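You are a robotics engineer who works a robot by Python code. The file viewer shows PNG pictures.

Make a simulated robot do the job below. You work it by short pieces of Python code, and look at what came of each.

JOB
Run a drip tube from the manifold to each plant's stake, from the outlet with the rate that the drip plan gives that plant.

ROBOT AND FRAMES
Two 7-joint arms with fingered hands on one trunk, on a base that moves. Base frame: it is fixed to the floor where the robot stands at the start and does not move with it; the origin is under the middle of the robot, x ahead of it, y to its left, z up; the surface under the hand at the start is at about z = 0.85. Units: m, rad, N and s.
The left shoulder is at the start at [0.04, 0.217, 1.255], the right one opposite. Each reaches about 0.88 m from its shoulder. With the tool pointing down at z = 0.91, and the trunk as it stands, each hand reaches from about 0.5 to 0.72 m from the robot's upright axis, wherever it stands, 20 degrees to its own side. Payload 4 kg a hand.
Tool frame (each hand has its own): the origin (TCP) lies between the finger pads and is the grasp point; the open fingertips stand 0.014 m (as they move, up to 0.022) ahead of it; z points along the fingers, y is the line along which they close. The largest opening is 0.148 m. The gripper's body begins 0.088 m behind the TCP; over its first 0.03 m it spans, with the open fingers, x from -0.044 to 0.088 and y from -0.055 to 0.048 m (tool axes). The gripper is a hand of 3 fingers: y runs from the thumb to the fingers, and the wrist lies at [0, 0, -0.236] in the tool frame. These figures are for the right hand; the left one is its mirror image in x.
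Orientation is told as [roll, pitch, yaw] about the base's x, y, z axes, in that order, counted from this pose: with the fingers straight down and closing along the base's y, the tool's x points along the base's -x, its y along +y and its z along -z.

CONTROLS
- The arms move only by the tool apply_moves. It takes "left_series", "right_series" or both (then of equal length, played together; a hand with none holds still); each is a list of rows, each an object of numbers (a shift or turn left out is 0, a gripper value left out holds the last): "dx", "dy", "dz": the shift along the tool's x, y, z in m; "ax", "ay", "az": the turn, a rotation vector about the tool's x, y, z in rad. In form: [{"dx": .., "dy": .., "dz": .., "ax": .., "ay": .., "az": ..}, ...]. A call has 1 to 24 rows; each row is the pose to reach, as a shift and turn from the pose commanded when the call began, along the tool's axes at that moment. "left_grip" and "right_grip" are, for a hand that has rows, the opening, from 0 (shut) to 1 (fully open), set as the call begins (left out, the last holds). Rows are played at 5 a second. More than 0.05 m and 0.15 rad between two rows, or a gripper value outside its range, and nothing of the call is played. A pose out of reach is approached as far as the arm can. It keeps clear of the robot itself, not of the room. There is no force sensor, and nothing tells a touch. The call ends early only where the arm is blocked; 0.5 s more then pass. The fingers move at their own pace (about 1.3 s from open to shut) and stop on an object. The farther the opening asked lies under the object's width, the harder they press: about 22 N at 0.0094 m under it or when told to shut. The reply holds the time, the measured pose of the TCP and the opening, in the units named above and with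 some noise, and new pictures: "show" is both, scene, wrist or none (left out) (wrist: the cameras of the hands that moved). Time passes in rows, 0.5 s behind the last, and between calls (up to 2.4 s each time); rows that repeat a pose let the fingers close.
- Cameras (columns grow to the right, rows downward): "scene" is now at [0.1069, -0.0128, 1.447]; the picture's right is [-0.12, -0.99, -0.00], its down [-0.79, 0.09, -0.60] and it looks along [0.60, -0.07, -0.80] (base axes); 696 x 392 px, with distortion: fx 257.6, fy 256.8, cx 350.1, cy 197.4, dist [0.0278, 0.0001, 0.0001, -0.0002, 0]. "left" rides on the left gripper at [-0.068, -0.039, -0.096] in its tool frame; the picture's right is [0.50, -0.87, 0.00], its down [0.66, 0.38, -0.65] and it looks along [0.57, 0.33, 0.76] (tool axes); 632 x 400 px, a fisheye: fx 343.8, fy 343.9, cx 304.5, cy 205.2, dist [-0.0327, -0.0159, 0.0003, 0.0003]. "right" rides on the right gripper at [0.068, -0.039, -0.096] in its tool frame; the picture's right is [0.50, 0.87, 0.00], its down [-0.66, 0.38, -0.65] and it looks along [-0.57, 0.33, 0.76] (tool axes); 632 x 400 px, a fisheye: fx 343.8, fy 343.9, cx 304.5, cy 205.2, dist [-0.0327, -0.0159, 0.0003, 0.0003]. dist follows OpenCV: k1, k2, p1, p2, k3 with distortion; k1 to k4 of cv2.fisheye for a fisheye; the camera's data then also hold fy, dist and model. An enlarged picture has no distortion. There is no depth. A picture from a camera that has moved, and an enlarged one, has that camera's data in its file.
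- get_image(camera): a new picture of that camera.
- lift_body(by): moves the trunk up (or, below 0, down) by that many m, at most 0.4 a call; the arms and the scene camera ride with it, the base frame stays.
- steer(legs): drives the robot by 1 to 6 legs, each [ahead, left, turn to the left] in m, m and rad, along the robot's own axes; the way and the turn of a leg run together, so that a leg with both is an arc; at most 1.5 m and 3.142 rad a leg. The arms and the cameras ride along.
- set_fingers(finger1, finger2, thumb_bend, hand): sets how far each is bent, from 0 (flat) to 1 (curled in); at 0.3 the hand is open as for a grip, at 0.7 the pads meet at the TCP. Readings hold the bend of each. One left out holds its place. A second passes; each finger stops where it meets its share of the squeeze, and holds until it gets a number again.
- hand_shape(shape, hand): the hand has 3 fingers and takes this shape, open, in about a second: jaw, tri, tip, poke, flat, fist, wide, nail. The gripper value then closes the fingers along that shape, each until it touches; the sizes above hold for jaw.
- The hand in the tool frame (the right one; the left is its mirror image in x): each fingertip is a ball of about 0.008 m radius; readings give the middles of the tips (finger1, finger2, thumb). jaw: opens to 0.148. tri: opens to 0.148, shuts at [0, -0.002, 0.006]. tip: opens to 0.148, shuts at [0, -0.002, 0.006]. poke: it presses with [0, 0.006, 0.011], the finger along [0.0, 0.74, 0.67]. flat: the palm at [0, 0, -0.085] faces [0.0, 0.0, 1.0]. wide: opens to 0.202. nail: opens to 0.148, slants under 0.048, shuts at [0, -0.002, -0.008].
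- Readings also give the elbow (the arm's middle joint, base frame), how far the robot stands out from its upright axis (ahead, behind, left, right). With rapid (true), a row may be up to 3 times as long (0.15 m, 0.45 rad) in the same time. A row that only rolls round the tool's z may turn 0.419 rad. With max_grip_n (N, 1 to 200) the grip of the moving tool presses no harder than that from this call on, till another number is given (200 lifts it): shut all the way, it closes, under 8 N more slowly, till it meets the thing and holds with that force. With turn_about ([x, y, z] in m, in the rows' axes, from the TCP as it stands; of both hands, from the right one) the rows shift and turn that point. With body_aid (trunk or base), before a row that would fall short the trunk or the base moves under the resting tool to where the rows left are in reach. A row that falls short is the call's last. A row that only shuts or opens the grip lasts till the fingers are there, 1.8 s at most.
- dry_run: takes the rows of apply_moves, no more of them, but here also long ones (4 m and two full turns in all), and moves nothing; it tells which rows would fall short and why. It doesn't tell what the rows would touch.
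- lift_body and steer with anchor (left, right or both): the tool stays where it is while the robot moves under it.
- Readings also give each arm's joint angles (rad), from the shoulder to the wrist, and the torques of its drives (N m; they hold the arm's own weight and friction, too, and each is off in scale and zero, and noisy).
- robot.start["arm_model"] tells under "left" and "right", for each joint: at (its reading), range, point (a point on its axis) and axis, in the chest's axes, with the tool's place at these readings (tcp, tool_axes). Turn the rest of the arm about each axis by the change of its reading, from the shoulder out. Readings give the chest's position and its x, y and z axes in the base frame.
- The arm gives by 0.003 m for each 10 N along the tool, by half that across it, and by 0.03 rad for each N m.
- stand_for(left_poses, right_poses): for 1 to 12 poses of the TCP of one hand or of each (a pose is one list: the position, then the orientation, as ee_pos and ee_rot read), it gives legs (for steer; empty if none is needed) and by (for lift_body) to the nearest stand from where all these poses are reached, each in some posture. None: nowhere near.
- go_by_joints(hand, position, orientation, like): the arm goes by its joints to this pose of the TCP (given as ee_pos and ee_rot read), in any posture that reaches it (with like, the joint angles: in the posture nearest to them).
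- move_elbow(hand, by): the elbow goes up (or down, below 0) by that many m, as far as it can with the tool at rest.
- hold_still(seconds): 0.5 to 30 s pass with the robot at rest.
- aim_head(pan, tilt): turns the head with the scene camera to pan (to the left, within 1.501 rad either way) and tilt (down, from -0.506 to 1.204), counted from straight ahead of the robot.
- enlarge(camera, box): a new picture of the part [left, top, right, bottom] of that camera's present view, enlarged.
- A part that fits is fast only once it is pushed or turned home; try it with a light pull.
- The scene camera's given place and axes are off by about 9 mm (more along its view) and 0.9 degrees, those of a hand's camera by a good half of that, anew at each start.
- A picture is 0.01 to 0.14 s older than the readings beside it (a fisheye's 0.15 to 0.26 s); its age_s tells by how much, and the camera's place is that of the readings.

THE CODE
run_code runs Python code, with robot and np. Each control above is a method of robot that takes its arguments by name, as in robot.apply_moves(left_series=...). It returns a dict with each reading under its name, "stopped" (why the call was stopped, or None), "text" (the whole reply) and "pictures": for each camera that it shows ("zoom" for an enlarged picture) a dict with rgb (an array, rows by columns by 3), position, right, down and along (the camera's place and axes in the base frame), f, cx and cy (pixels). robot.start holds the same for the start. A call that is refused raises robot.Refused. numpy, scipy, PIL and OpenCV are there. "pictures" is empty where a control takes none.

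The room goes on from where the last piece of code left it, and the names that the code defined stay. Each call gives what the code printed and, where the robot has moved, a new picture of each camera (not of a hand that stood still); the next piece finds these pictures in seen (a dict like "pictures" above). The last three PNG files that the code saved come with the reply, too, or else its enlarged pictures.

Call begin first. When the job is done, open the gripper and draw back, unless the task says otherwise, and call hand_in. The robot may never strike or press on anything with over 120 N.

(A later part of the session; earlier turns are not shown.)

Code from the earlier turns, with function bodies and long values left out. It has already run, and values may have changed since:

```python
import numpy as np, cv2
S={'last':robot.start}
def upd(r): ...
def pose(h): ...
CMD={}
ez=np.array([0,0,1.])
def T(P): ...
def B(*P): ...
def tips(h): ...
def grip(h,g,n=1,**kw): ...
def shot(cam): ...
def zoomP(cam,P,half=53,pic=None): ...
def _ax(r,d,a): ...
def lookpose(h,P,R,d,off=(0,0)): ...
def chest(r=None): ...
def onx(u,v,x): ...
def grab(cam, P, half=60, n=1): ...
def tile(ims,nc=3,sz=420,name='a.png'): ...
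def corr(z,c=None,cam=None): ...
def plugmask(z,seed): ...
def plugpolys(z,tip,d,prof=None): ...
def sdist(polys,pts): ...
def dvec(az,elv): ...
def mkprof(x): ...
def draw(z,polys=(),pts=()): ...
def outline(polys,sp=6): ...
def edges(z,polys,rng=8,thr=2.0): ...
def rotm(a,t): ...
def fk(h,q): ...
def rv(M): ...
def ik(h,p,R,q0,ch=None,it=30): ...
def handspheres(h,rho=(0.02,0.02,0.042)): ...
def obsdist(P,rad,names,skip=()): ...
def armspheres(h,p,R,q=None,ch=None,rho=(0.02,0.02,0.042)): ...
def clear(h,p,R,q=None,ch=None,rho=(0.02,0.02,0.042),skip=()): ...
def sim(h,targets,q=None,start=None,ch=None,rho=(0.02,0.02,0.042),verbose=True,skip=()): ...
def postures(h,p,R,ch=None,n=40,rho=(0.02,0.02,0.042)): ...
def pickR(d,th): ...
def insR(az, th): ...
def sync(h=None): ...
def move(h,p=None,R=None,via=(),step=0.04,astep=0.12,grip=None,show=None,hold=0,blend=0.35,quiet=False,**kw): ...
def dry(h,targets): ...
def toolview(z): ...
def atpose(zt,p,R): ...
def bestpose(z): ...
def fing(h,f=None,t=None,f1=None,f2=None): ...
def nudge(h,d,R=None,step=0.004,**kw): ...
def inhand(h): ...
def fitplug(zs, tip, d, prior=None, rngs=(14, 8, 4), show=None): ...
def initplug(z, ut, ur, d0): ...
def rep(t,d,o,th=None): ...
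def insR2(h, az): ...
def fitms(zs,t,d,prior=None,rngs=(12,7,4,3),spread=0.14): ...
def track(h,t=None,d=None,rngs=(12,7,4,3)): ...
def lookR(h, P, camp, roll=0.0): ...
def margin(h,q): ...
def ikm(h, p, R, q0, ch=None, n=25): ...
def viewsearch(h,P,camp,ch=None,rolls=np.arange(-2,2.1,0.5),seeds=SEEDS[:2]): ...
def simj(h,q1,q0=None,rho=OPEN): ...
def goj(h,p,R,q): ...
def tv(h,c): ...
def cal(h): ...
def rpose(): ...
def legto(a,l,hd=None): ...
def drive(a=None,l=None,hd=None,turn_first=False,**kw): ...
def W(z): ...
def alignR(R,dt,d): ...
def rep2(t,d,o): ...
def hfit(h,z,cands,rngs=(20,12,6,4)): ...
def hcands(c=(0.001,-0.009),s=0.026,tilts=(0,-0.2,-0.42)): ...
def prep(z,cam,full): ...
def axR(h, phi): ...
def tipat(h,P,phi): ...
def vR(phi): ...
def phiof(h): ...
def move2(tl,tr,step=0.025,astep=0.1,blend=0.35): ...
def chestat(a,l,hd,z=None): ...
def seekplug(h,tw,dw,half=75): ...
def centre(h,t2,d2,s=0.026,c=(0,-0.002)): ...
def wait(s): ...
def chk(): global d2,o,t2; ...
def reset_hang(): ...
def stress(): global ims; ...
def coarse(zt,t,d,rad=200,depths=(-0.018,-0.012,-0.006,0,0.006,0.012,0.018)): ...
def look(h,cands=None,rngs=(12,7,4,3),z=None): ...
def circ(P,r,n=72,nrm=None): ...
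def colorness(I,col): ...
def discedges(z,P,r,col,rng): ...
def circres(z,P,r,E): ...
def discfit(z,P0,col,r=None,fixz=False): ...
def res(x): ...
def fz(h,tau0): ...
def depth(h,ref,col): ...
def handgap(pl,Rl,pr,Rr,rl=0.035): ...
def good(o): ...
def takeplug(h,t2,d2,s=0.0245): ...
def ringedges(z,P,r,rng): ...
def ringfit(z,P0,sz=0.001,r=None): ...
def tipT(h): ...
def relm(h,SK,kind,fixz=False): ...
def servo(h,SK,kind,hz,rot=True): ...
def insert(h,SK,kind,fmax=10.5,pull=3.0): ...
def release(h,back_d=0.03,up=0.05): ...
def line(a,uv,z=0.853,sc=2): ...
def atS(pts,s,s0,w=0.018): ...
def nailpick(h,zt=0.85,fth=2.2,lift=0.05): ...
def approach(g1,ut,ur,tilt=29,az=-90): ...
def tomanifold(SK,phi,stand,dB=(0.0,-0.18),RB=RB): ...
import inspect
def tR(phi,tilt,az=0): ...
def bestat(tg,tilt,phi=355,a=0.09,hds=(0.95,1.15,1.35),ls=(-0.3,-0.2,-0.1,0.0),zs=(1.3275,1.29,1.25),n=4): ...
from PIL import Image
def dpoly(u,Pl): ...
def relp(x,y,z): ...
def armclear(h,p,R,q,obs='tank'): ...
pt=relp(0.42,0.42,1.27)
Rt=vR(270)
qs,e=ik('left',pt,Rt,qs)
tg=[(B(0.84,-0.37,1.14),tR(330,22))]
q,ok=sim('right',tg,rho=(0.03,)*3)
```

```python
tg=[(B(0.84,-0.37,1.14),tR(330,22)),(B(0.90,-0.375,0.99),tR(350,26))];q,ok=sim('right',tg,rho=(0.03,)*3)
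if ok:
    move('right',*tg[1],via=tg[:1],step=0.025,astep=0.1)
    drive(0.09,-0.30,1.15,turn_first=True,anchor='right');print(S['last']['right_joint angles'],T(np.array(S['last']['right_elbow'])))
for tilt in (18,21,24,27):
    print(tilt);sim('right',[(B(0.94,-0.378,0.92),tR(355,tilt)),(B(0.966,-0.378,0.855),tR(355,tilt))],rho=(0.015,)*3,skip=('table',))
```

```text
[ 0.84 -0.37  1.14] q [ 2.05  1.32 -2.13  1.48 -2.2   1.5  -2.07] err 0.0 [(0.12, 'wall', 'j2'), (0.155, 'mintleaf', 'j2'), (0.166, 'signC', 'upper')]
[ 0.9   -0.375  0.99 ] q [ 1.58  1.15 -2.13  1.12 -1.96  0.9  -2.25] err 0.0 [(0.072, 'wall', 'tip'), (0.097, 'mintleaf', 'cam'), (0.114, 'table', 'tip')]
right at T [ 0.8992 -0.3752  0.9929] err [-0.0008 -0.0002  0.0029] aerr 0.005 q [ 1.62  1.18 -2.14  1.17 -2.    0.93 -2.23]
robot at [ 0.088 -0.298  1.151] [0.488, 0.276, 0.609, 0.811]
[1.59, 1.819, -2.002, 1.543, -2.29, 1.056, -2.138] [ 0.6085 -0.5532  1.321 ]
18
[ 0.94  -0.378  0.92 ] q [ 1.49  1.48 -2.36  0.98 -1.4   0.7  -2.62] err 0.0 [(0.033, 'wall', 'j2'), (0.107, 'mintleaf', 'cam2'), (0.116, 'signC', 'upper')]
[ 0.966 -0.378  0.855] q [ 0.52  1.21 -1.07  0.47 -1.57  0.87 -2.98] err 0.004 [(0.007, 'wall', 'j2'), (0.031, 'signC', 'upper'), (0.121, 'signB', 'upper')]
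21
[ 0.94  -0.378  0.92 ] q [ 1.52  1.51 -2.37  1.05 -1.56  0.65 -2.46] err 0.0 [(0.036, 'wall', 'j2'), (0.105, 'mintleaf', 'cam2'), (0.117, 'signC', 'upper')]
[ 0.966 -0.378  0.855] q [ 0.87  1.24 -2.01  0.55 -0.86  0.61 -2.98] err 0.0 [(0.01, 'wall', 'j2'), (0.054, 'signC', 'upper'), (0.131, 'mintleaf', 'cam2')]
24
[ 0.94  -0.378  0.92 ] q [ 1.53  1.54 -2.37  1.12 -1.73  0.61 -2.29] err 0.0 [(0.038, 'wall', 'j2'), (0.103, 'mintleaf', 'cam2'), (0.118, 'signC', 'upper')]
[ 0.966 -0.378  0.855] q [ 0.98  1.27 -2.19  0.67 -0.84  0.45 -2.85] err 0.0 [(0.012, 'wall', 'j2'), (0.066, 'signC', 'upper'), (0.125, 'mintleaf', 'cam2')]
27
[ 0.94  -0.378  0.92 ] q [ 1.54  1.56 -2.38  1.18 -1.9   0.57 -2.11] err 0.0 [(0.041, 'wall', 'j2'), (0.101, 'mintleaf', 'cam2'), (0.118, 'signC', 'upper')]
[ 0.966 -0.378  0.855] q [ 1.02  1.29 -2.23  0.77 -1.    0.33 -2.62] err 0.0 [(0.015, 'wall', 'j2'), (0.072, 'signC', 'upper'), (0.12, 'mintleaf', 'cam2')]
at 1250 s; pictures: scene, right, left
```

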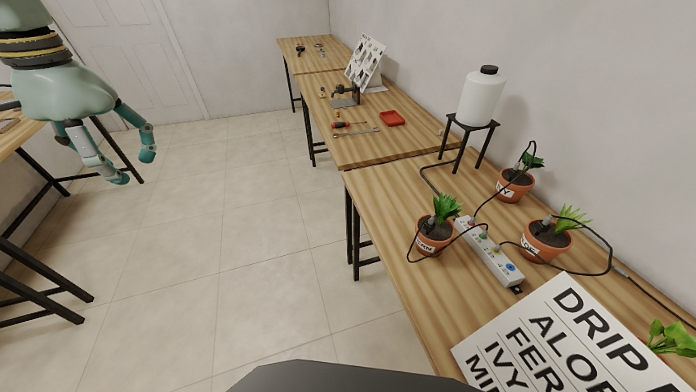

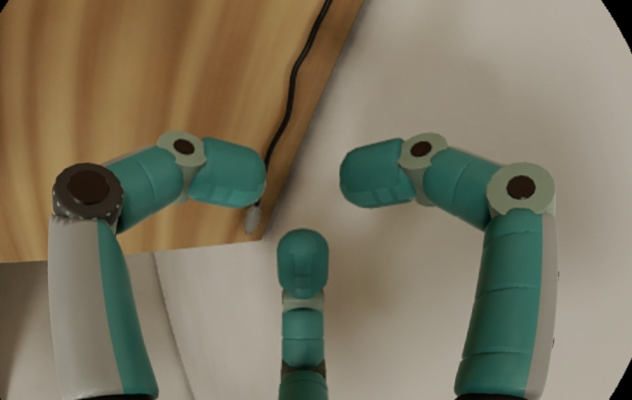

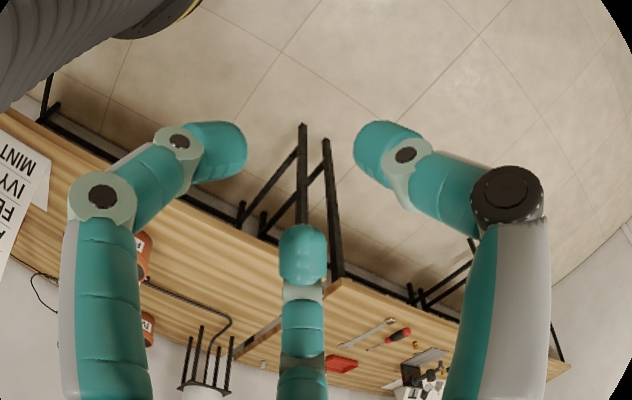

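```python
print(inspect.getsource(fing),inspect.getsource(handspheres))
upd(robot.hand_shape(shape='tri',hand='right'));tips('right')
upd(robot.set_fingers(thumb_bend=1.0,hand='right'));wait(1);tips('right')
upd(robot.set_fingers(finger1=0.6,finger2=0.6,hand='right'));wait(1);tips('right')
upd(robot.aim_head(pan=-1.25,tilt=0.6));a=cal('right')
```

```text
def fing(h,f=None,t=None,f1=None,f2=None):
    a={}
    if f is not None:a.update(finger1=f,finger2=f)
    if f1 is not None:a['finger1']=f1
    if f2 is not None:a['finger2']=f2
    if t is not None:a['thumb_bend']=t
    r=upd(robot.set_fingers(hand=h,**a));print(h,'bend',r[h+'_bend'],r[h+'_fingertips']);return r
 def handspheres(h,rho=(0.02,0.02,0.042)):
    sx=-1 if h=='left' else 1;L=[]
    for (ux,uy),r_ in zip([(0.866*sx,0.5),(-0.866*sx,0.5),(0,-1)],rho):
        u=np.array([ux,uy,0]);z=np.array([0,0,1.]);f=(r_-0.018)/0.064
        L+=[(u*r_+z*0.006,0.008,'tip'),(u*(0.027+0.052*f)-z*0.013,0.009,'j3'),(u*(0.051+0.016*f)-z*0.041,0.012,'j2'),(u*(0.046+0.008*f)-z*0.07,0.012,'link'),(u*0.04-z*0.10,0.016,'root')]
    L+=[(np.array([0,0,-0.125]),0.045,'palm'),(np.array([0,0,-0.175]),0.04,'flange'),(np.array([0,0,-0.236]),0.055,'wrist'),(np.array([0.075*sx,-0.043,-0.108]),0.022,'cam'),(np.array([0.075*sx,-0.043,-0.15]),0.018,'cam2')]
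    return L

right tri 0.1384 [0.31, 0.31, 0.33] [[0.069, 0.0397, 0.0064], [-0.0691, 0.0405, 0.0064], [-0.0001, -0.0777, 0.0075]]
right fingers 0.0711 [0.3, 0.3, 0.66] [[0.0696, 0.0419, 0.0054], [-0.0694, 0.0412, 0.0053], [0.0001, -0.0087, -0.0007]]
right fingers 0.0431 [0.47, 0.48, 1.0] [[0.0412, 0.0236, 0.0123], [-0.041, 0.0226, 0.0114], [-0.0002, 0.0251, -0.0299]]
at 1259 s; pictures: scene, right
```

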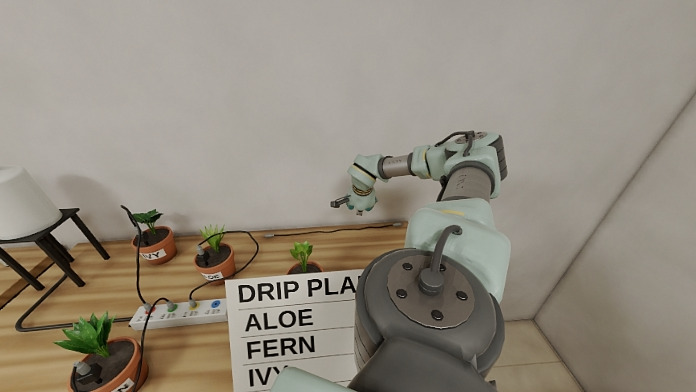

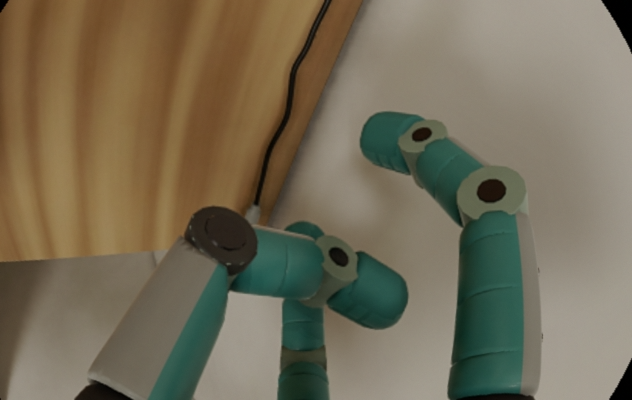

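```python
wait(2);tips('right');a=cal('right');Image.fromarray(a['rgb']).resize((1264,800),Image.LANCZOS).save('a.png')
```

```text
right fingers 0.0374 [0.6, 0.6, 1.0] [[0.0227, 0.0133, 0.0051], [-0.0226, 0.0141, 0.0053], [-0.0001, 0.0281, -0.0396]]
at 1261 s; pictures: scene, right, a.png
```

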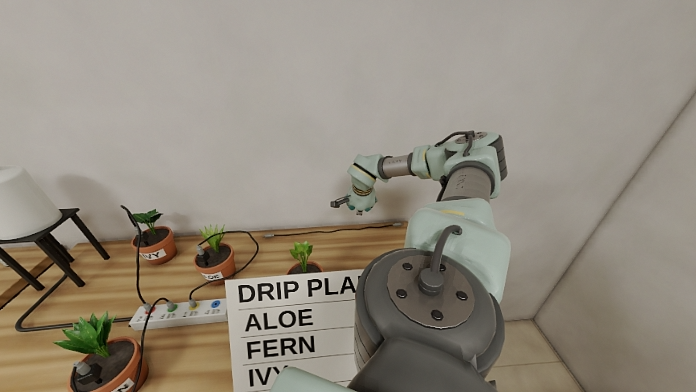

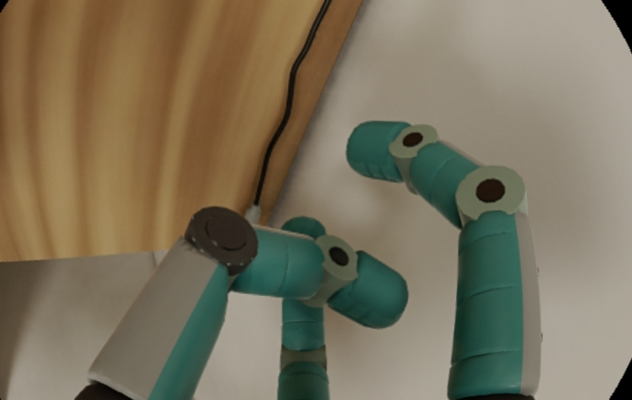

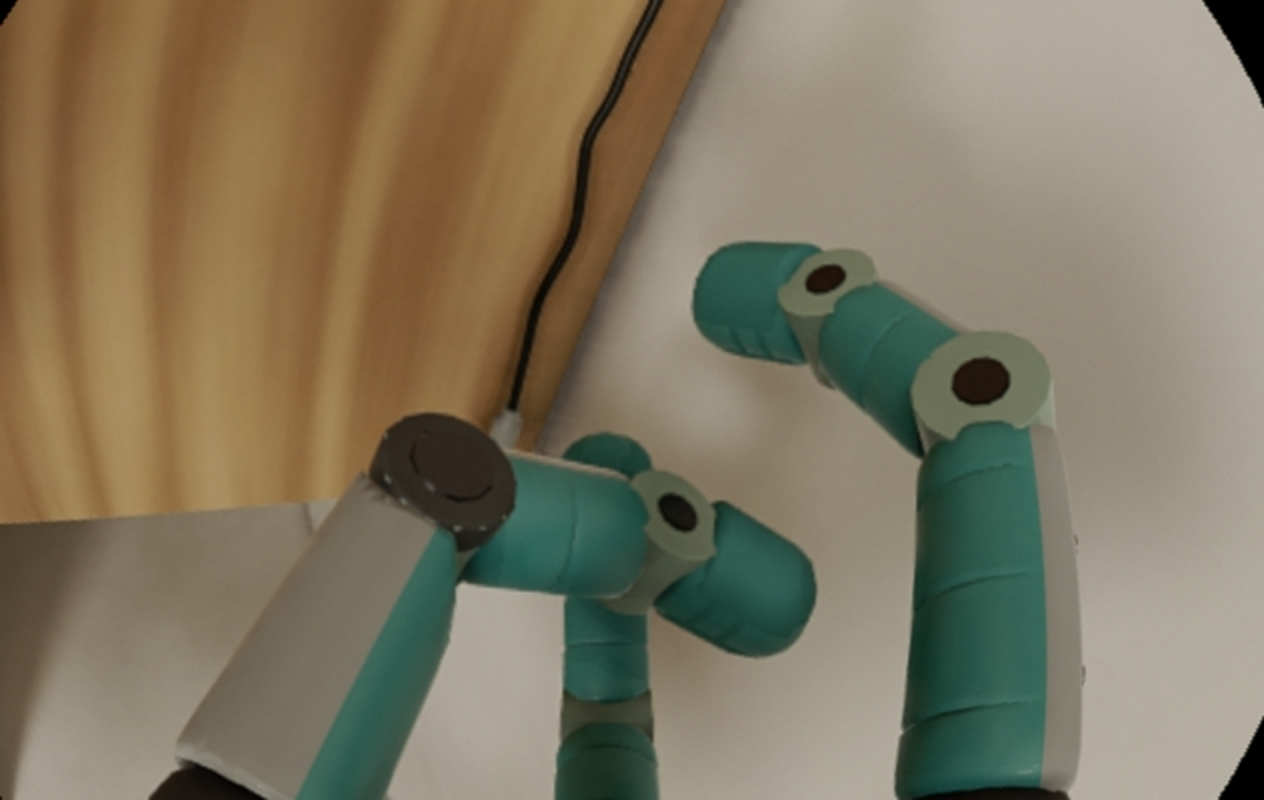

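```python
pts,s=line(a,[(513,410),(523,360),(535,305),(556,266),(574,235),(582,185),(589,135),(612,95),(635,45),(657,0)])
line(a,[(538,450),(600,290),(660,150),(727,0)],z=0.85)
G,azt=atS(pts,s,0.15);print(T(G),azt)
Rh=tR(360,26);TIPC=np.array([0,0.0137,0.005])
def hookp(a_,l_,z_,R=None):return B(a_,l_,z_)-(Rh if R is None else R)@TIPC
tg=[(hookp(0.965,-0.378,0.92),Rh),(hookp(0.983,-0.378,0.872),Rh)]
q,ok=sim('right',tg+[(hookp(0.983,-0.378,0.858),Rh),(hookp(0.86,-0.378,0.858),Rh)],rho=(0.026,0.026,0.0),skip=('table',));dry('right',tg+[(hookp(0.983,-0.378,0.856),Rh)]);0
```

```text
[[ 0.9718 -0.5259  0.853   0.    ]
 [ 0.9678 -0.4933  0.853   0.0329]
 [ 0.9642 -0.4617  0.853   0.0647]
 [ 0.9675 -0.4411  0.853   0.0855]
 [ 0.9705 -0.4254  0.853   0.1015]
 [ 0.9657 -0.4023  0.853   0.1252]
 [ 0.9607 -0.3808  0.853   0.1472]
 [ 0.9638 -0.363   0.853   0.1652]
 [ 0.965  -0.3417  0.853   0.1866]
 [ 0.9663 -0.3224  0.853   0.2059]]
[[ 0.9976 -0.5616  0.85    0.    ]
 [ 0.9959 -0.4546  0.85    0.1069]
 [ 0.9964 -0.3827  0.85    0.1788]
 [ 0.9969 -0.3132  0.85    0.2483]]
[ 0.9612 -0.378   0.853 ] 90.37878795504399
[ 0.9505 -0.378   0.9185] q [ 1.5   1.52 -2.38  1.1  -1.73  0.55 -2.33] err 0.0 [(0.027, 'wall', 'tip'), (0.102, 'mintleaf', 'cam2'), (0.117, 'signC', 'upper')]
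[ 0.9685 -0.378   0.8705] q [ 1.12  1.33 -2.29  0.8  -1.03  0.38 -2.72] err 0.0 [(0.009, 'wall', 'tip'), (0.084, 'signC', 'upper'), (0.128, 'mintleaf', 'cam2')]
[ 0.9685 -0.378   0.8565] q [ 1.01  1.29 -2.22  0.74 -0.93  0.38 -2.81] err 0.0 [(0.009, 'wall', 'tip'), (0.071, 'signC', 'upper'), (0.133, 'mintleaf', 'fore')]
[ 0.8455 -0.378   0.8565] q [ 1.44  1.57 -2.49  1.5  -2.57  0.54 -1.38] err 0.0 [(0.034, 'wall', 'tip'), (0.054, 'mintleaf', 'cam2'), (0.059, 'mintpot', 'cam2')]
every row is in reach
right fingertips at the last pose, as now bent (base frame): [[0.771, -0.705, 0.856], [0.755, -0.748, 0.857], [0.757, -0.724, 0.903]]
at 1261 s; pictures: scene
```

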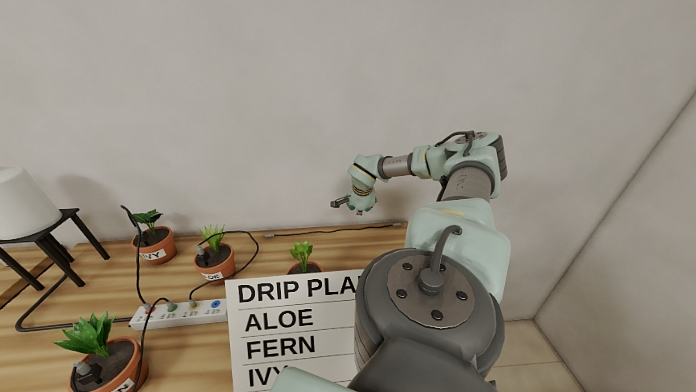

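```python
tg=[(hookp(0.962,-0.378,0.92),Rh),(hookp(0.980,-0.378,0.875),Rh)]
move('right',*tg[1],via=tg[:1],step=0.012,astep=0.06);wait(0.6)
p_,R_=pose('right');print('tips',[T(p_+R_@np.array(t)) for t in S['last']['right_fingertips']])
a=cal('right');Image.fromarray(a['rgb']).resize((1264,800),Image.LANCZOS).save('a.png')
```

```text
right at T [ 0.9657 -0.378   0.8749] err [ 0.0002 -0.      0.0014] aerr 0.003 q [ 1.19  1.39 -2.27  0.9  -1.28  0.41 -2.56]
tips [array([ 0.9798, -0.3554,  0.876 ]), array([ 0.9806, -0.4007,  0.8763]), array([ 0.9747, -0.3779,  0.9231])]
at 1265 s; pictures: scene, right, a.png
```

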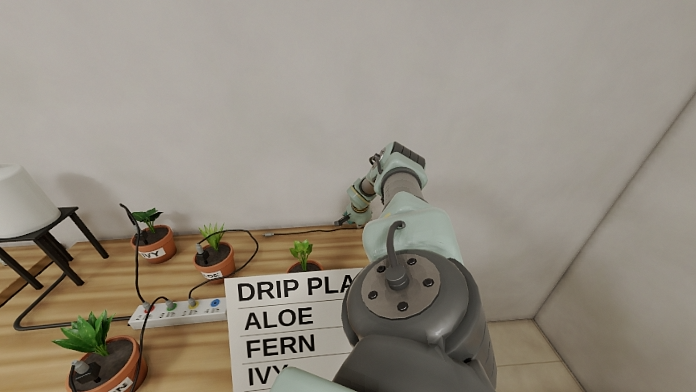

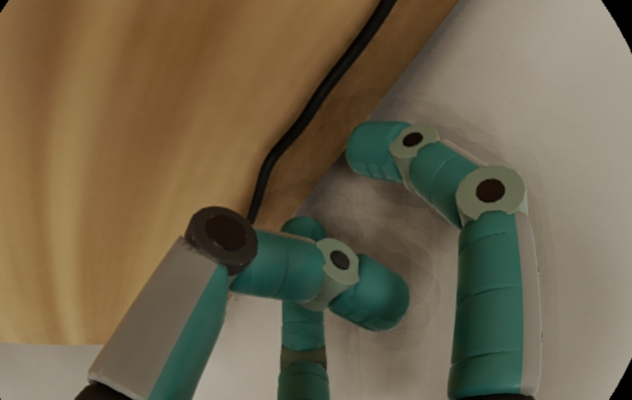

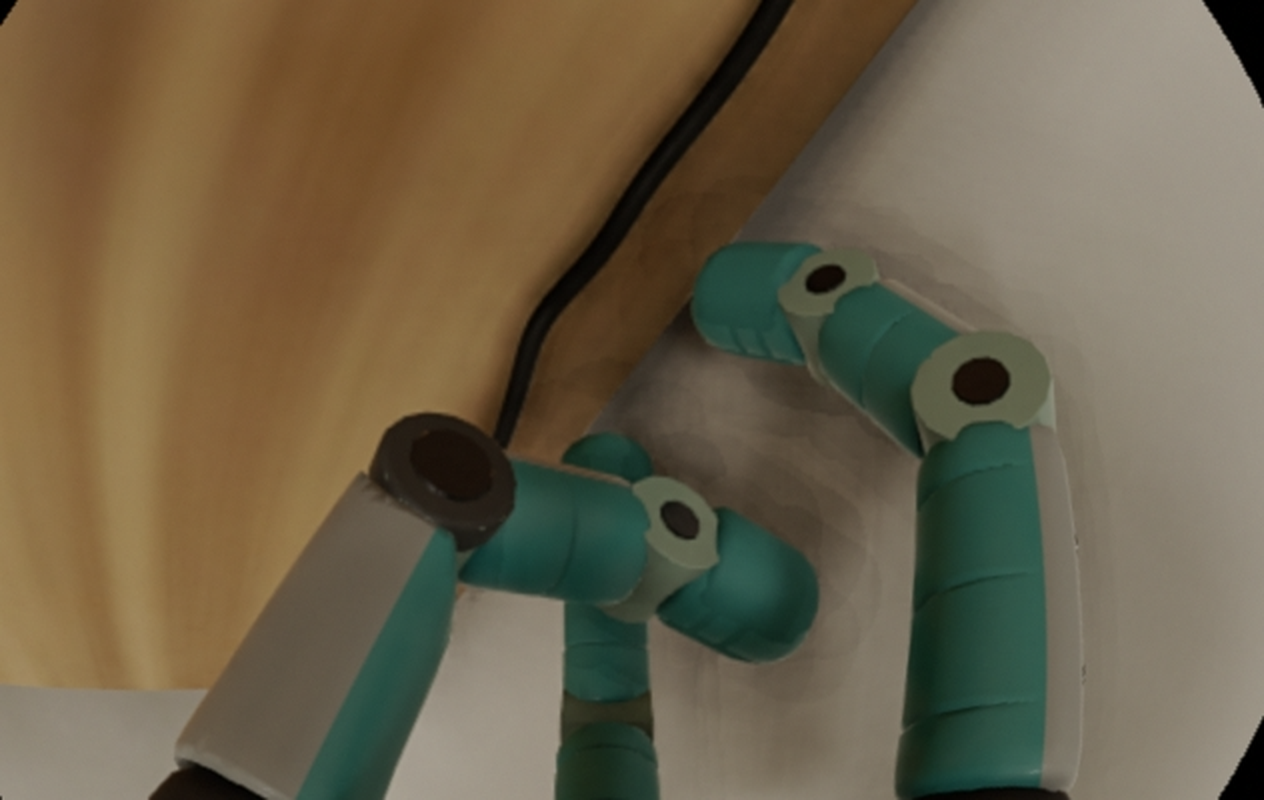

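```python
h='right';taus=[]
for dz in (0.008,0.002,0.002):
    r=nudge(h,-ez*dz,quiet=True);taus.append(np.array(r[h+'_joint torques']))
tau0=np.mean(taus,0)
for i in range(7):
    r=nudge(h,-ez*0.0012,quiet=True);F=fz(h,tau0);p_,R_=pose(h);print('tip z cmd %.4f meas %.4f F'%((CMD[h][0]+CMD[h][1]@TIPC)[2],(p_+R_@TIPC)[2]),np.round(F,1))
    if F[2]>1.8:break
zt=(p_+R_@TIPC)[2];zc=(CMD[h][0]+CMD[h][1]@TIPC)[2]
zd=zc+0.0022;print(zd)
R1=tR(358,20)
move(h,hookp(0.945,-0.378,zd,R1),R1,via=[(hookp(0.980,-0.378,zd),Rh)],step=0.005,astep=0.03,blend=0);p_,R_=pose(h);print(T(p_+R_@TIPC),fz(h,tau0))
```

```text
tip z cmd 0.8623 meas 0.8627 F [ 2.3  0.1 -3.2]
tip z cmd 0.8611 meas 0.8624 F [ 1.7  0.3 -3.3]
tip z cmd 0.8599 meas 0.8613 F [-0.3  1.2  0.8]
tip z cmd 0.8587 meas 0.8610 F [ 3.   0.8 -2.1]
tip z cmd 0.8575 meas 0.8611 F [0.9 1.9 3.8]
0.8596850367560503
right at T [ 0.9314 -0.3776  0.8613] err [ 0.001  -0.0001  0.0016] aerr 0.003 q [ 1.1   1.42 -2.14  0.98 -1.34  0.49 -2.54]
[ 0.946  -0.3781  0.8613] [ 1.5302 -0.5023 -0.3712]
at 1273 s; pictures: scene, right
```

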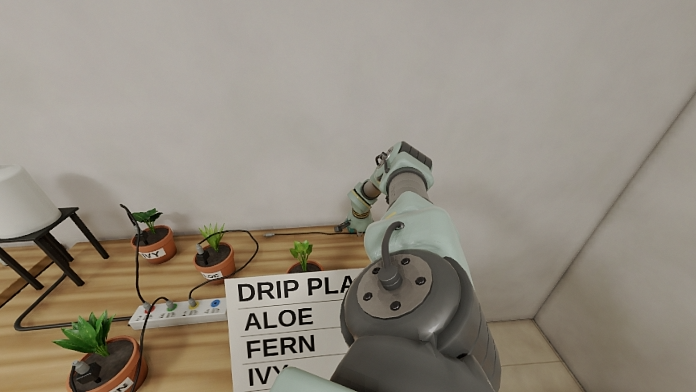

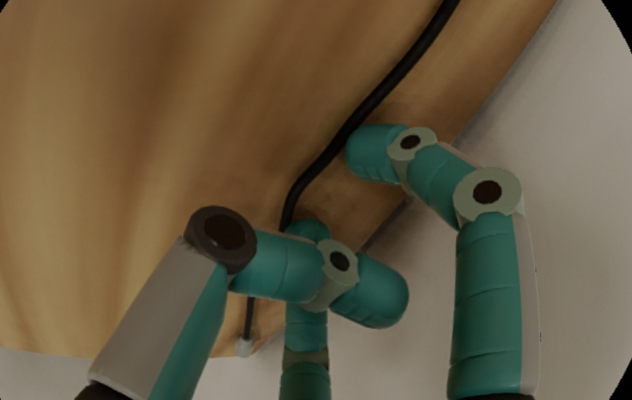

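```python
R2=tR(356,12)
q,ok=sim('right',[(hookp(0.85,-0.372,0.861,R2),R2)],rho=(0.026,0.026,0.0),skip=('table',))
move(h,hookp(0.90,-0.376,0.8610,tR(357,16)),tR(357,16),step=0.006,astep=0.03,blend=0);print(fz(h,tau0));z1=cal('right')
move(h,hookp(0.85,-0.372,0.8610,R2),R2,step=0.006,astep=0.03,blend=0);z2=cal('right')
nudge(h,B(0.012,0,0.004),quiet=True);nudge(h,ez*0.06,step=0.015,quiet=True)
tile([z1['rgb'][:,116:516],z2['rgb'][:,116:516]],2,500)
```

```text
[ 0.8356 -0.371   0.863 ] q [ 1.25  1.57 -2.18  1.37 -1.77  0.63 -2.17] err 0.0 [(0.058, 'mintleaf', 'cam2'), (0.064, 'mintpot', 'cam'), (0.067, 'wall', 'j2')]
right at T [ 0.8863 -0.3771  0.8617] err [ 0.0008 -0.0018 -0.0003] aerr 0.007 q [ 1.19  1.51 -2.15  1.19 -1.61  0.57 -2.31]
[ 3.8849 -2.186  -2.5222]
right at T [ 0.8365 -0.3707  0.8657] err [0.0009 0.0004 0.0027] aerr 0.006 q [ 1.21  1.59 -2.12  1.4  -1.81  0.65 -2.14]
at 1281 s; pictures: scene, right, a.png
```

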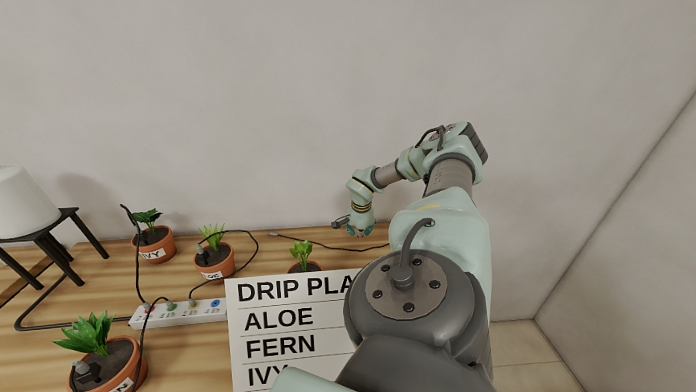

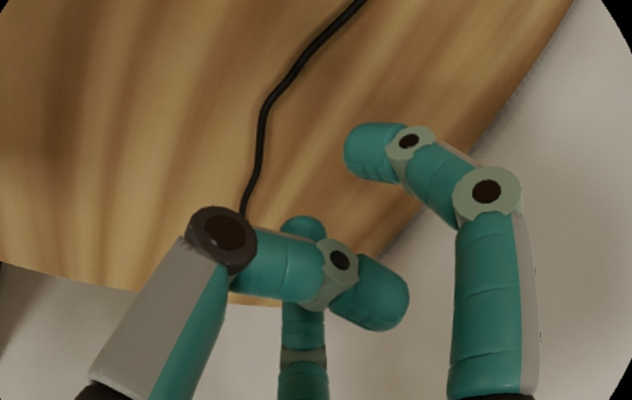

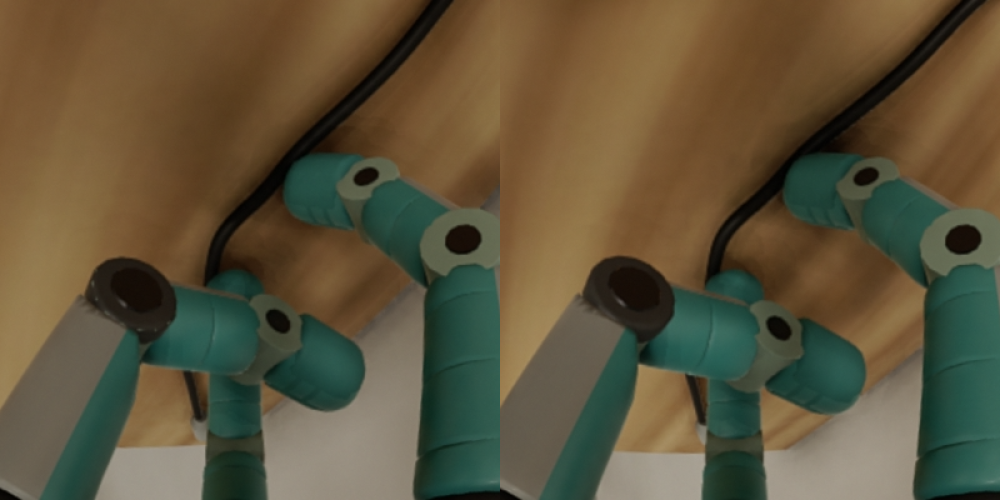

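```python
upd(robot.hand_shape(shape='nail',hand='right'));wait(2);tips('right')
move('right',B(0.84,-0.375,0.935),vR(355),step=0.015,astep=0.06);grip('right',0.2,n=8,max_grip_n=5);wait(1);tips('right')
a=cal('right');Image.fromarray(a['rgb']).resize((1264,800),Image.LANCZOS).save('a.png')
```

```text
right nail 0.1462 [0.3, 0.3, 0.31] [[0.071, 0.0411, 0.0066], [-0.0714, 0.0405, 0.0059], [-0.0005, -0.0819, 0.0068]]
right at T [ 0.8407 -0.3753  0.9358] err [ 0.0007 -0.0003  0.0008] aerr 0.007 q [ 1.27  1.66 -1.9   1.26 -1.64  1.14 -2.68]
right nail 0.0304 [0.67, 0.67, 0.56] [[0.0201, 0.0111, -0.008], [-0.0203, 0.0124, -0.0084], [0.0001, -0.0229, -0.0075]]
at 1290 s; pictures: scene, right, a.png
```

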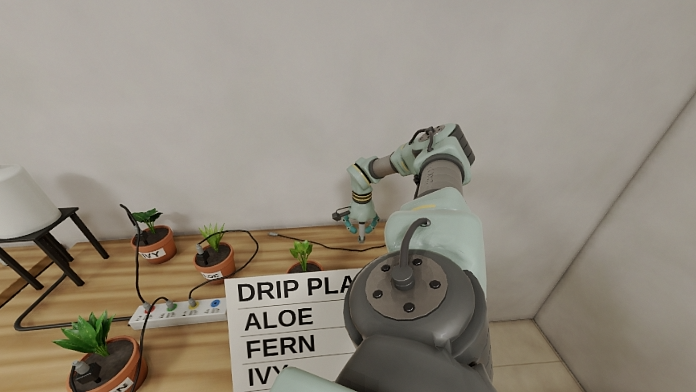

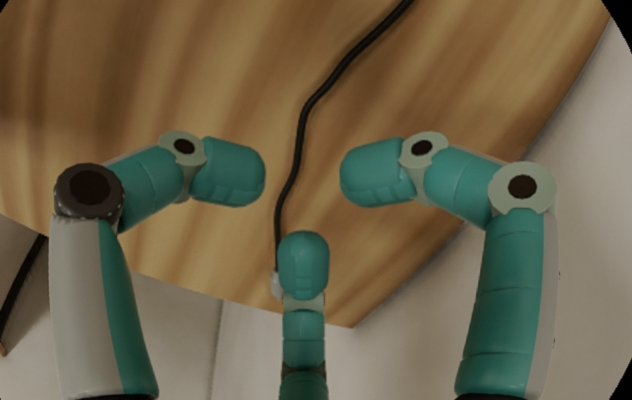

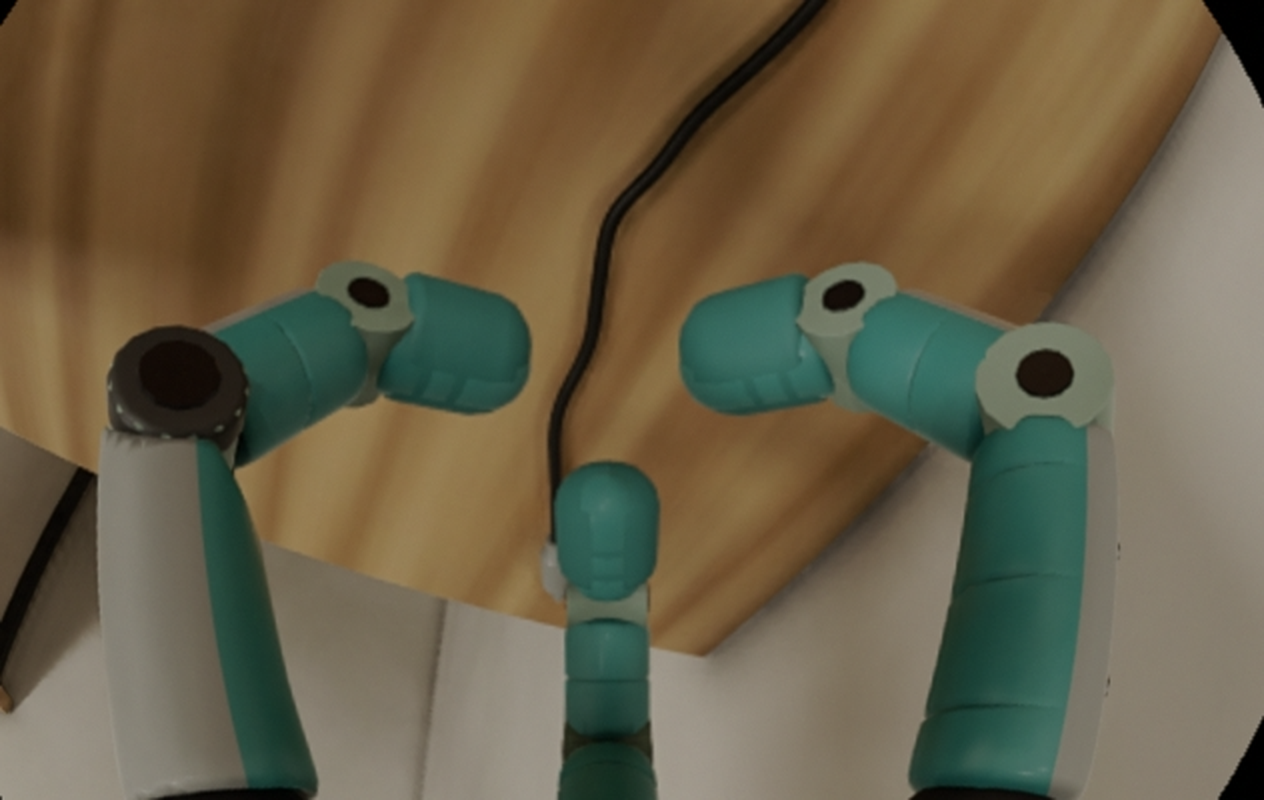

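```python
pts,s=line(a,[(556,543),(555,480),(555,425),(570,385),(590,345),(598,295),(604,240),(618,207),(660,165),(700,112),(760,60),(818,0)])
G,azt=atS(pts,s,0.15);print(T(G),azt)
Rg=vR(np.clip(azt-90,-12,2));pg=np.r_[G[:2],0.85]+Rg[:,1]*0.005
q,ok=sim('right',[(pg+ez*0.003,Rg)],rho=(0.02,)*3,skip=('table',))
if ok:
    move('right',pg+ez*0.02,Rg,step=0.012);nailpick('right',zt=0.851,lift=0.04)
```

```text
[[ 0.8842 -0.5214  0.853   0.    ]
 [ 0.8696 -0.4853  0.853   0.0389]
 [ 0.8592 -0.4591  0.853   0.0671]
 [ 0.8571 -0.4403  0.853   0.0861]
 [ 0.8566 -0.4225  0.853   0.1038]
 [ 0.8512 -0.4044  0.853   0.1228]
 [ 0.8451 -0.3865  0.853   0.1417]
 [ 0.8442 -0.3752  0.853   0.153 ]
 [ 0.8492 -0.3586  0.853   0.1703]
 [ 0.8518 -0.3398  0.853   0.1893]
 [ 0.859  -0.3189  0.853   0.2114]
 [ 0.8642 -0.2958  0.853   0.2351]]
[ 0.8445 -0.3782  0.853 ] 89.48100152114
[ 0.8495 -0.3782  0.853 ] q [ 1.08  1.42 -2.09  0.97 -1.13  0.87 -2.95] err 0.0 [(0.082, 'mintleaf', 'cam'), (0.092, 'signC', 'upper'), (0.093, 'mintpot', 'cam')]
right at T [ 0.8508 -0.3798  0.8704] err [ 0.0013 -0.0016  0.0004] aerr 0.005 q [ 1.11  1.5  -2.02  1.05 -1.28  0.92 -2.88]
z cmd 0.8537 meas 0.8543 F [ 0.4  0.3 -2.2]
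z cmd 0.8525 meas 0.8525 F [-0.5  0.   0.1]
z cmd 0.8513 meas 0.8511 F [-0.2  0.1 -0.3]
z cmd 0.8501 meas 0.8514 F [-0.1  0.5 -0.5]
z cmd 0.8489 meas 0.8493 F [-0.3  0.6 -0.4]
z cmd 0.8477 meas 0.8490 F [-0.5  0.9  1.2]
z cmd 0.8465 meas 0.8488 F [-1.6  0.   3.8]
right nail 0.004 [0.74, 0.74, 0.62] [[0.0076, 0.0046, -0.0083], [-0.0072, 0.0056, -0.008], [0.0, -0.0111, -0.0084]]
right nail 0.0028 [0.74, 0.75, 0.62] [[0.0076, 0.0046, -0.0083], [-0.0058, 0.0048, -0.0093], [-0.0001, -0.0108, -0.0076]]
at 1301 s; pictures: scene, right, a.png
```

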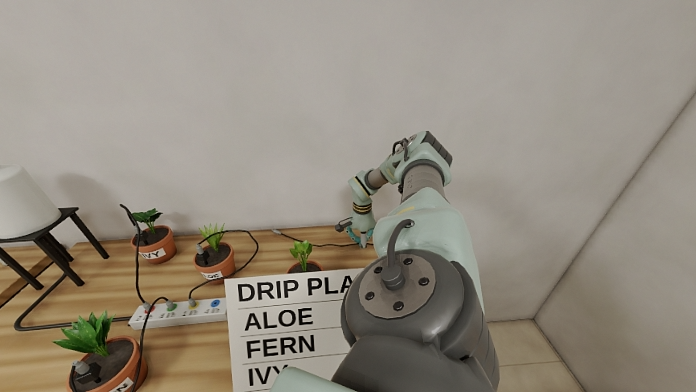

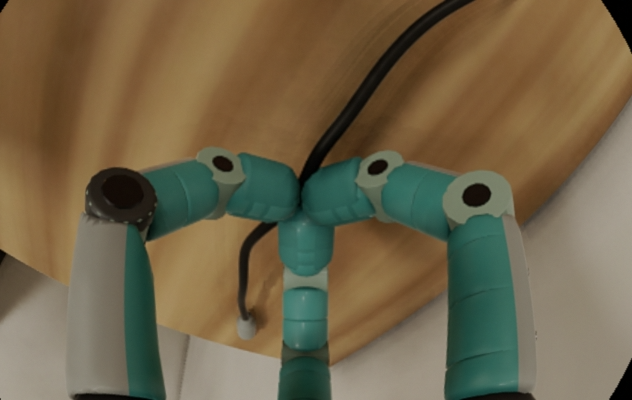

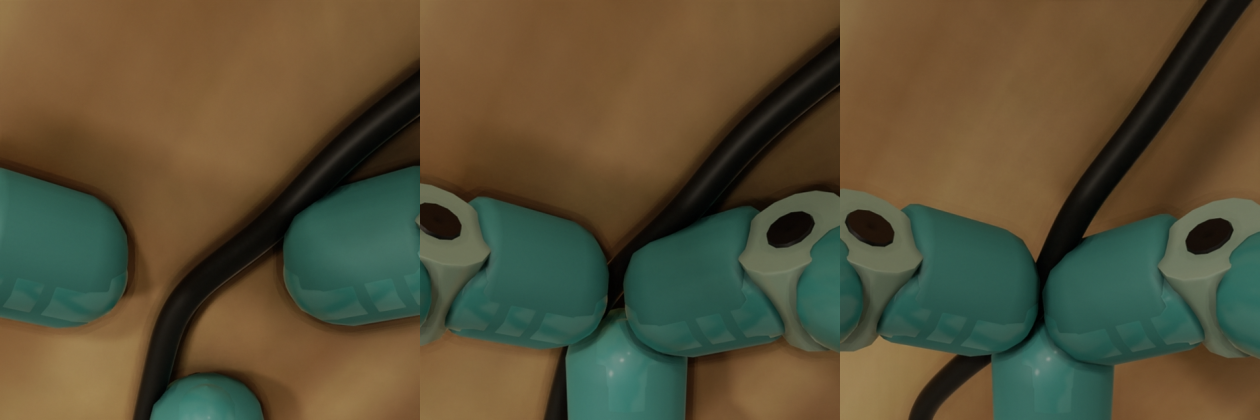

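```python
tg=[(B(0.865,-0.34,1.05),vR(348)),(B(0.86,-0.30,1.18),vR(330))]
q,ok=sim('right',tg,rho=(0.01,)*3)
if ok:
    move('right',*tg[1],via=[tg[0]],step=0.015,astep=0.08)
    drive(hd=0.8,anchor='right');print(S['last']['right_joint angles'])
    tg=[(B(0.82,-0.28,1.30),vR(305)),(B(0.75,-0.24,1.40),vR(280))]
    q,ok=sim('right',tg,rho=(0.01,)*3)
    if ok:move('right',*tg[1],via=[tg[0]],step=0.015,astep=0.08)
upd(robot.aim_head(pan=-0.7,tilt=0.6));0
```

```text
[ 0.865 -0.34   1.05 ] q [ 1.43  1.64 -1.61  1.21 -2.01  1.69 -2.73] err 0.0 [(0.05, 'table', 'tip'), (0.08, 'wall', 'wrist'), (0.084, 'mintleaf', 'cam')]
[ 0.86 -0.3   1.18] q [ 1.59  1.55 -1.28  1.2  -2.57  2.37 -2.72] err 0.0 [(0.081, 'wall', 'wrist'), (0.13, 'signC', 'upper'), (0.131, 'mintleaf', 'j2')]
right at T [ 0.8599 -0.2987  1.1803] err [-0.0001  0.0013  0.0003] aerr 0.005 q [ 1.46  1.56 -1.11  1.22 -2.62  2.42 -2.75]
robot at [ 0.089 -0.301  0.802] [0.618, 0.276, 0.61, 0.614]
[1.593, 0.977, -1.203, 0.927, -2.714, 2.41, -2.813]
[ 0.82 -0.28  1.3 ] q [ 1.92  0.91 -1.43  0.92 -2.84  2.75 -2.56] err 0.0 [(0.092, 'wall', 'j2'), (0.141, 'signC', 'upper'), (0.189, 'mintleaf', 'tip')]
[ 0.75 -0.24  1.4 ] q [ 2.26  0.78 -1.81  0.97 -2.58  2.84 -2.03] err 0.0 [(0.129, 'wall', 'cam'), (0.177, 'signC', 'upper'), (0.254, 'signB', 'upper')]
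right at T [ 0.7523 -0.2402  1.4   ] err [ 0.0023 -0.0002  0.    ] aerr 0.006 q [ 2.37  0.76 -2.05  0.98 -2.22  2.59 -1.84]
at 1316 s; pictures: scene, right, left
```

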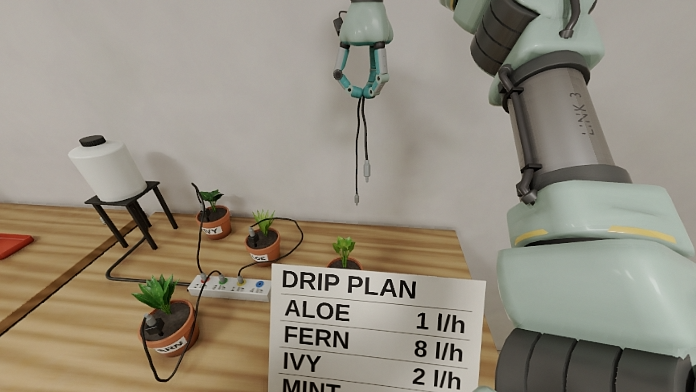

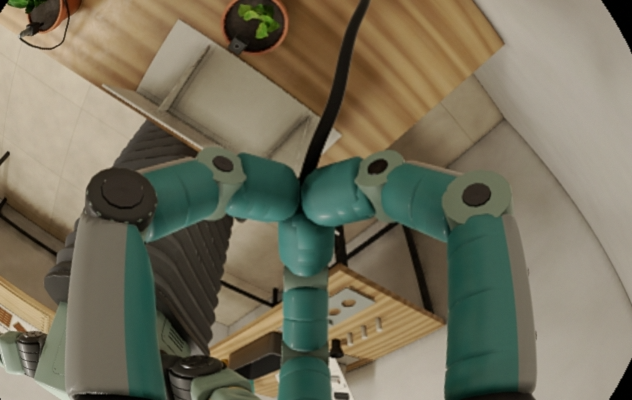

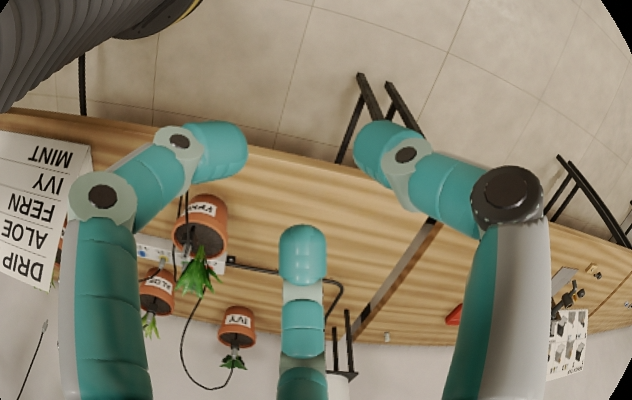

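```python
move('right',B(0.70,-0.20,1.43),vR(265),step=0.015,astep=0.06)
drive(0.07,-0.15,0.4,turn_first=True,anchor='right')
tg=[(B(0.63,-0.04,1.45),vR(240)),(B(0.60,0.02,1.45),vR(160))]
q,ok=sim('right',tg,rho=(0.01,)*3)
if ok:
    move('right',*tg[1],via=[tg[0]],step=0.02,astep=0.1)
    if S['ok']:
        drive(0.02,0.28);drive(0.0,0.52,0.0,turn_first=True)
print(T(CMD['right'][0]),phiof('right'),T(CMD['left'][0]))
upd(robot.aim_head(pan=-0.1,tilt=0.7));0
```

```text
right at T [ 0.6994 -0.1997  1.4324] err [-0.0006  0.0003  0.0024] aerr 0.003 q [ 2.42  0.69 -2.01  1.06 -2.18  2.64 -1.45]
robot at [ 0.063 -0.151  0.513] [0.637, 0.276, 0.611, 0.465]
[ 0.63 -0.04  1.45] q [ 2.3   0.25 -1.92  0.75 -2.07  2.63 -1.13] err 0.0 [(0.209, 'wall', 'cam'), (0.255, 'signC', 'upper'), (0.305, 'signB', 'upper')]
[0.6  0.02 1.45] q [ 2.23  0.11 -1.73  0.62 -2.34  2.81  0.19] err 0.0 [(0.258, 'signC', 'upper'), (0.265, 'wall', 'cam'), (0.307, 'signB', 'upper')]
right at T [0.6004 0.0202 1.4498] err [ 0.0004  0.0002 -0.0002] aerr 0.005 q [ 2.28  0.11 -1.87  0.65 -2.09  2.67  0.31]
robot at [0.013 0.289 0.513] [0.608, 0.276, 0.612, 0.304]
robot at [0.004 0.527 0.001] [0.609, 0.276, 0.611, 0.304]
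[0.5515 0.41   1.4498] 130.56529730356957 [0.4242 0.9434 1.2759]
at 1342 s; pictures: scene, right, left
```

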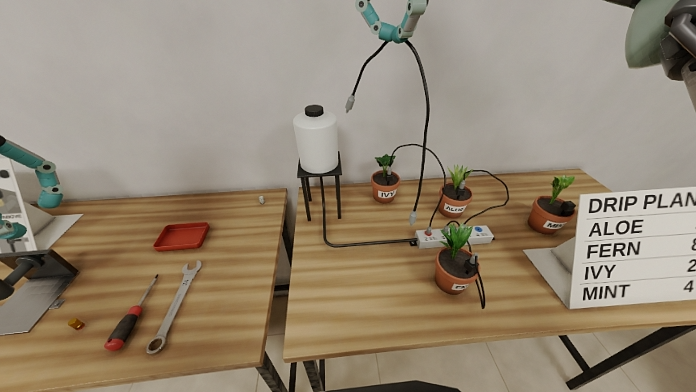

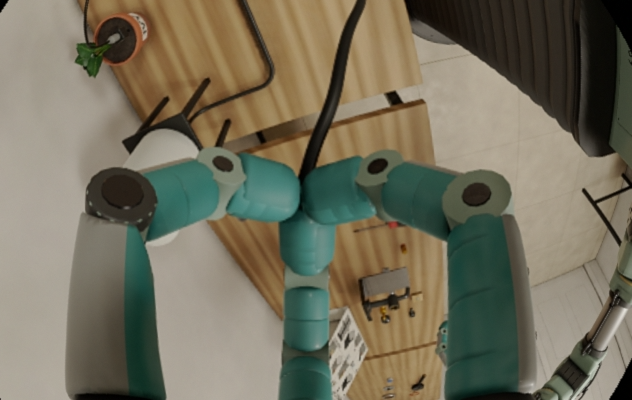

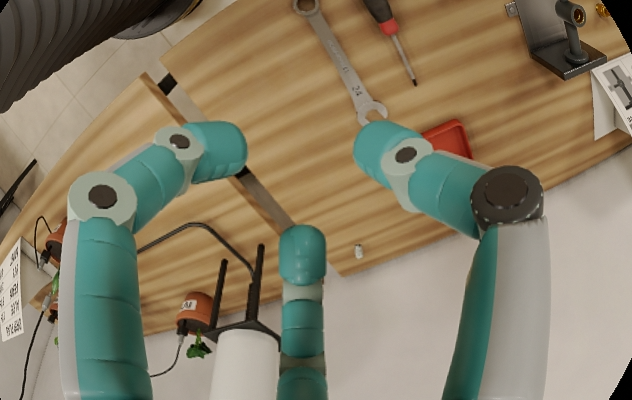

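```python
RA=insR(-np.pi/2,np.radians(61))
move('right',B(0.54,0.44,1.30),vR(120),step=0.015,astep=0.06)
q2,ok2=sim('left',[(B(0.45,0.66,1.08),RA),(B(0.47,0.54,1.0),RA)],rho=(0.04,)*3)
move('left',B(0.47,0.54,1.0),RA,via=[(B(0.45,0.66,1.08),RA)],step=0.03,grip=0.45);wait(3);tips('left')
g1=grab('left',B(0.48,0.38,0.98),110);Image.fromarray(g1['rgb']).save('a.png')
```

```text
right at T [0.5381 0.4419 1.2997] err [-0.0019  0.0019 -0.0003] aerr 0.004 q [ 1.92  0.31 -1.47  1.3  -2.17  2.35  1.21]
[0.45 0.66 1.08] q [ 1.52  0.87 -1.63  1.98 -1.73  1.23  2.26] err 0.0 [(0.197, 'table', 'tip'), (0.25, 'tank', 'j2'), (0.376, 'fernleaf', 'tip')]
[0.47 0.54 1.  ] q [ 1.37  0.54 -1.68  1.79 -1.91  1.09  2.49] err 0.0 [(0.117, 'table', 'tip'), (0.216, 'tank', 'j2'), (0.254, 'fernleaf', 'tip')]
left at T [0.4696 0.5394 0.9981] err [-0.0004 -0.0006 -0.0019] aerr 0.003 q [ 1.36  0.55 -1.67  1.82 -1.93  1.09  2.5 ]
left tri 0.0671 [0.52, 0.52, 0.52] [[-0.0352, 0.0209, 0.0057], [0.0356, 0.0211, 0.0058], [0.0, -0.0412, 0.0057]]
at 1353 s; pictures: scene, right, left, a.png
```

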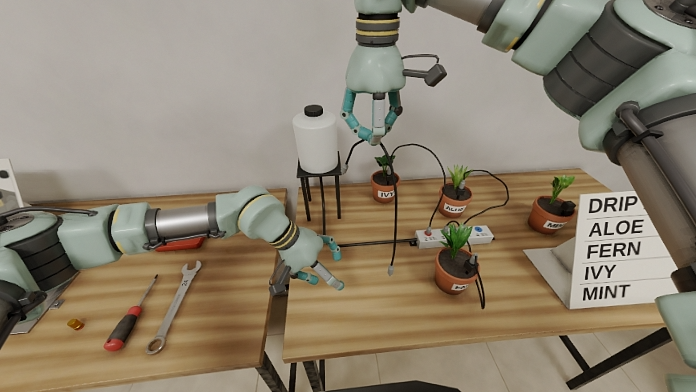

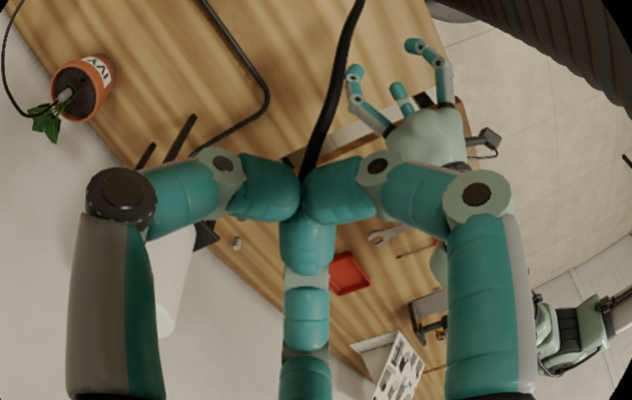

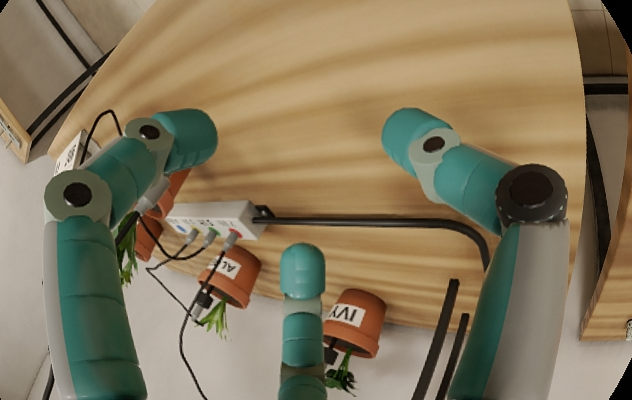

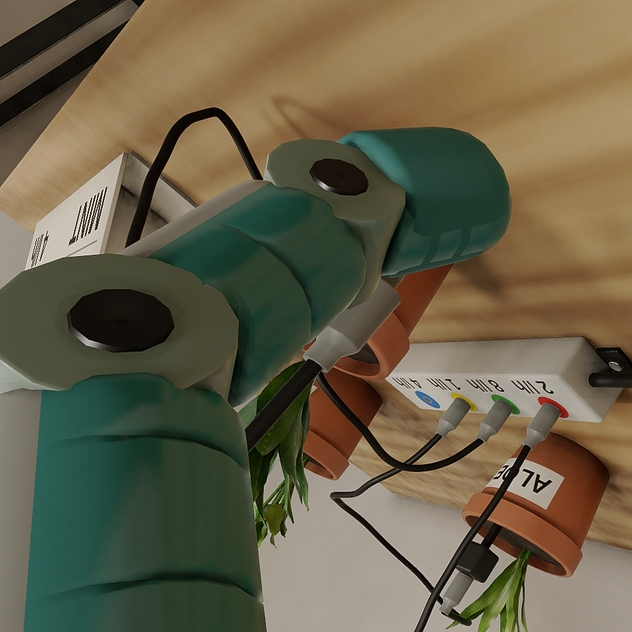

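```python
move('left',B(0.44,0.52,0.995),RA,step=0.02);wait(1)
g1=grab('left',B(0.47,0.385,0.98),110);Image.fromarray(g1['rgb']).save('a.png')
```

```text
left at T [0.4401 0.521  0.9948] err [ 0.0001  0.001  -0.0002] aerr 0.005 q [ 1.36  0.53 -1.7   1.92 -2.02  1.07  2.67]
at 1354 s; pictures: scene, left, a.png
```

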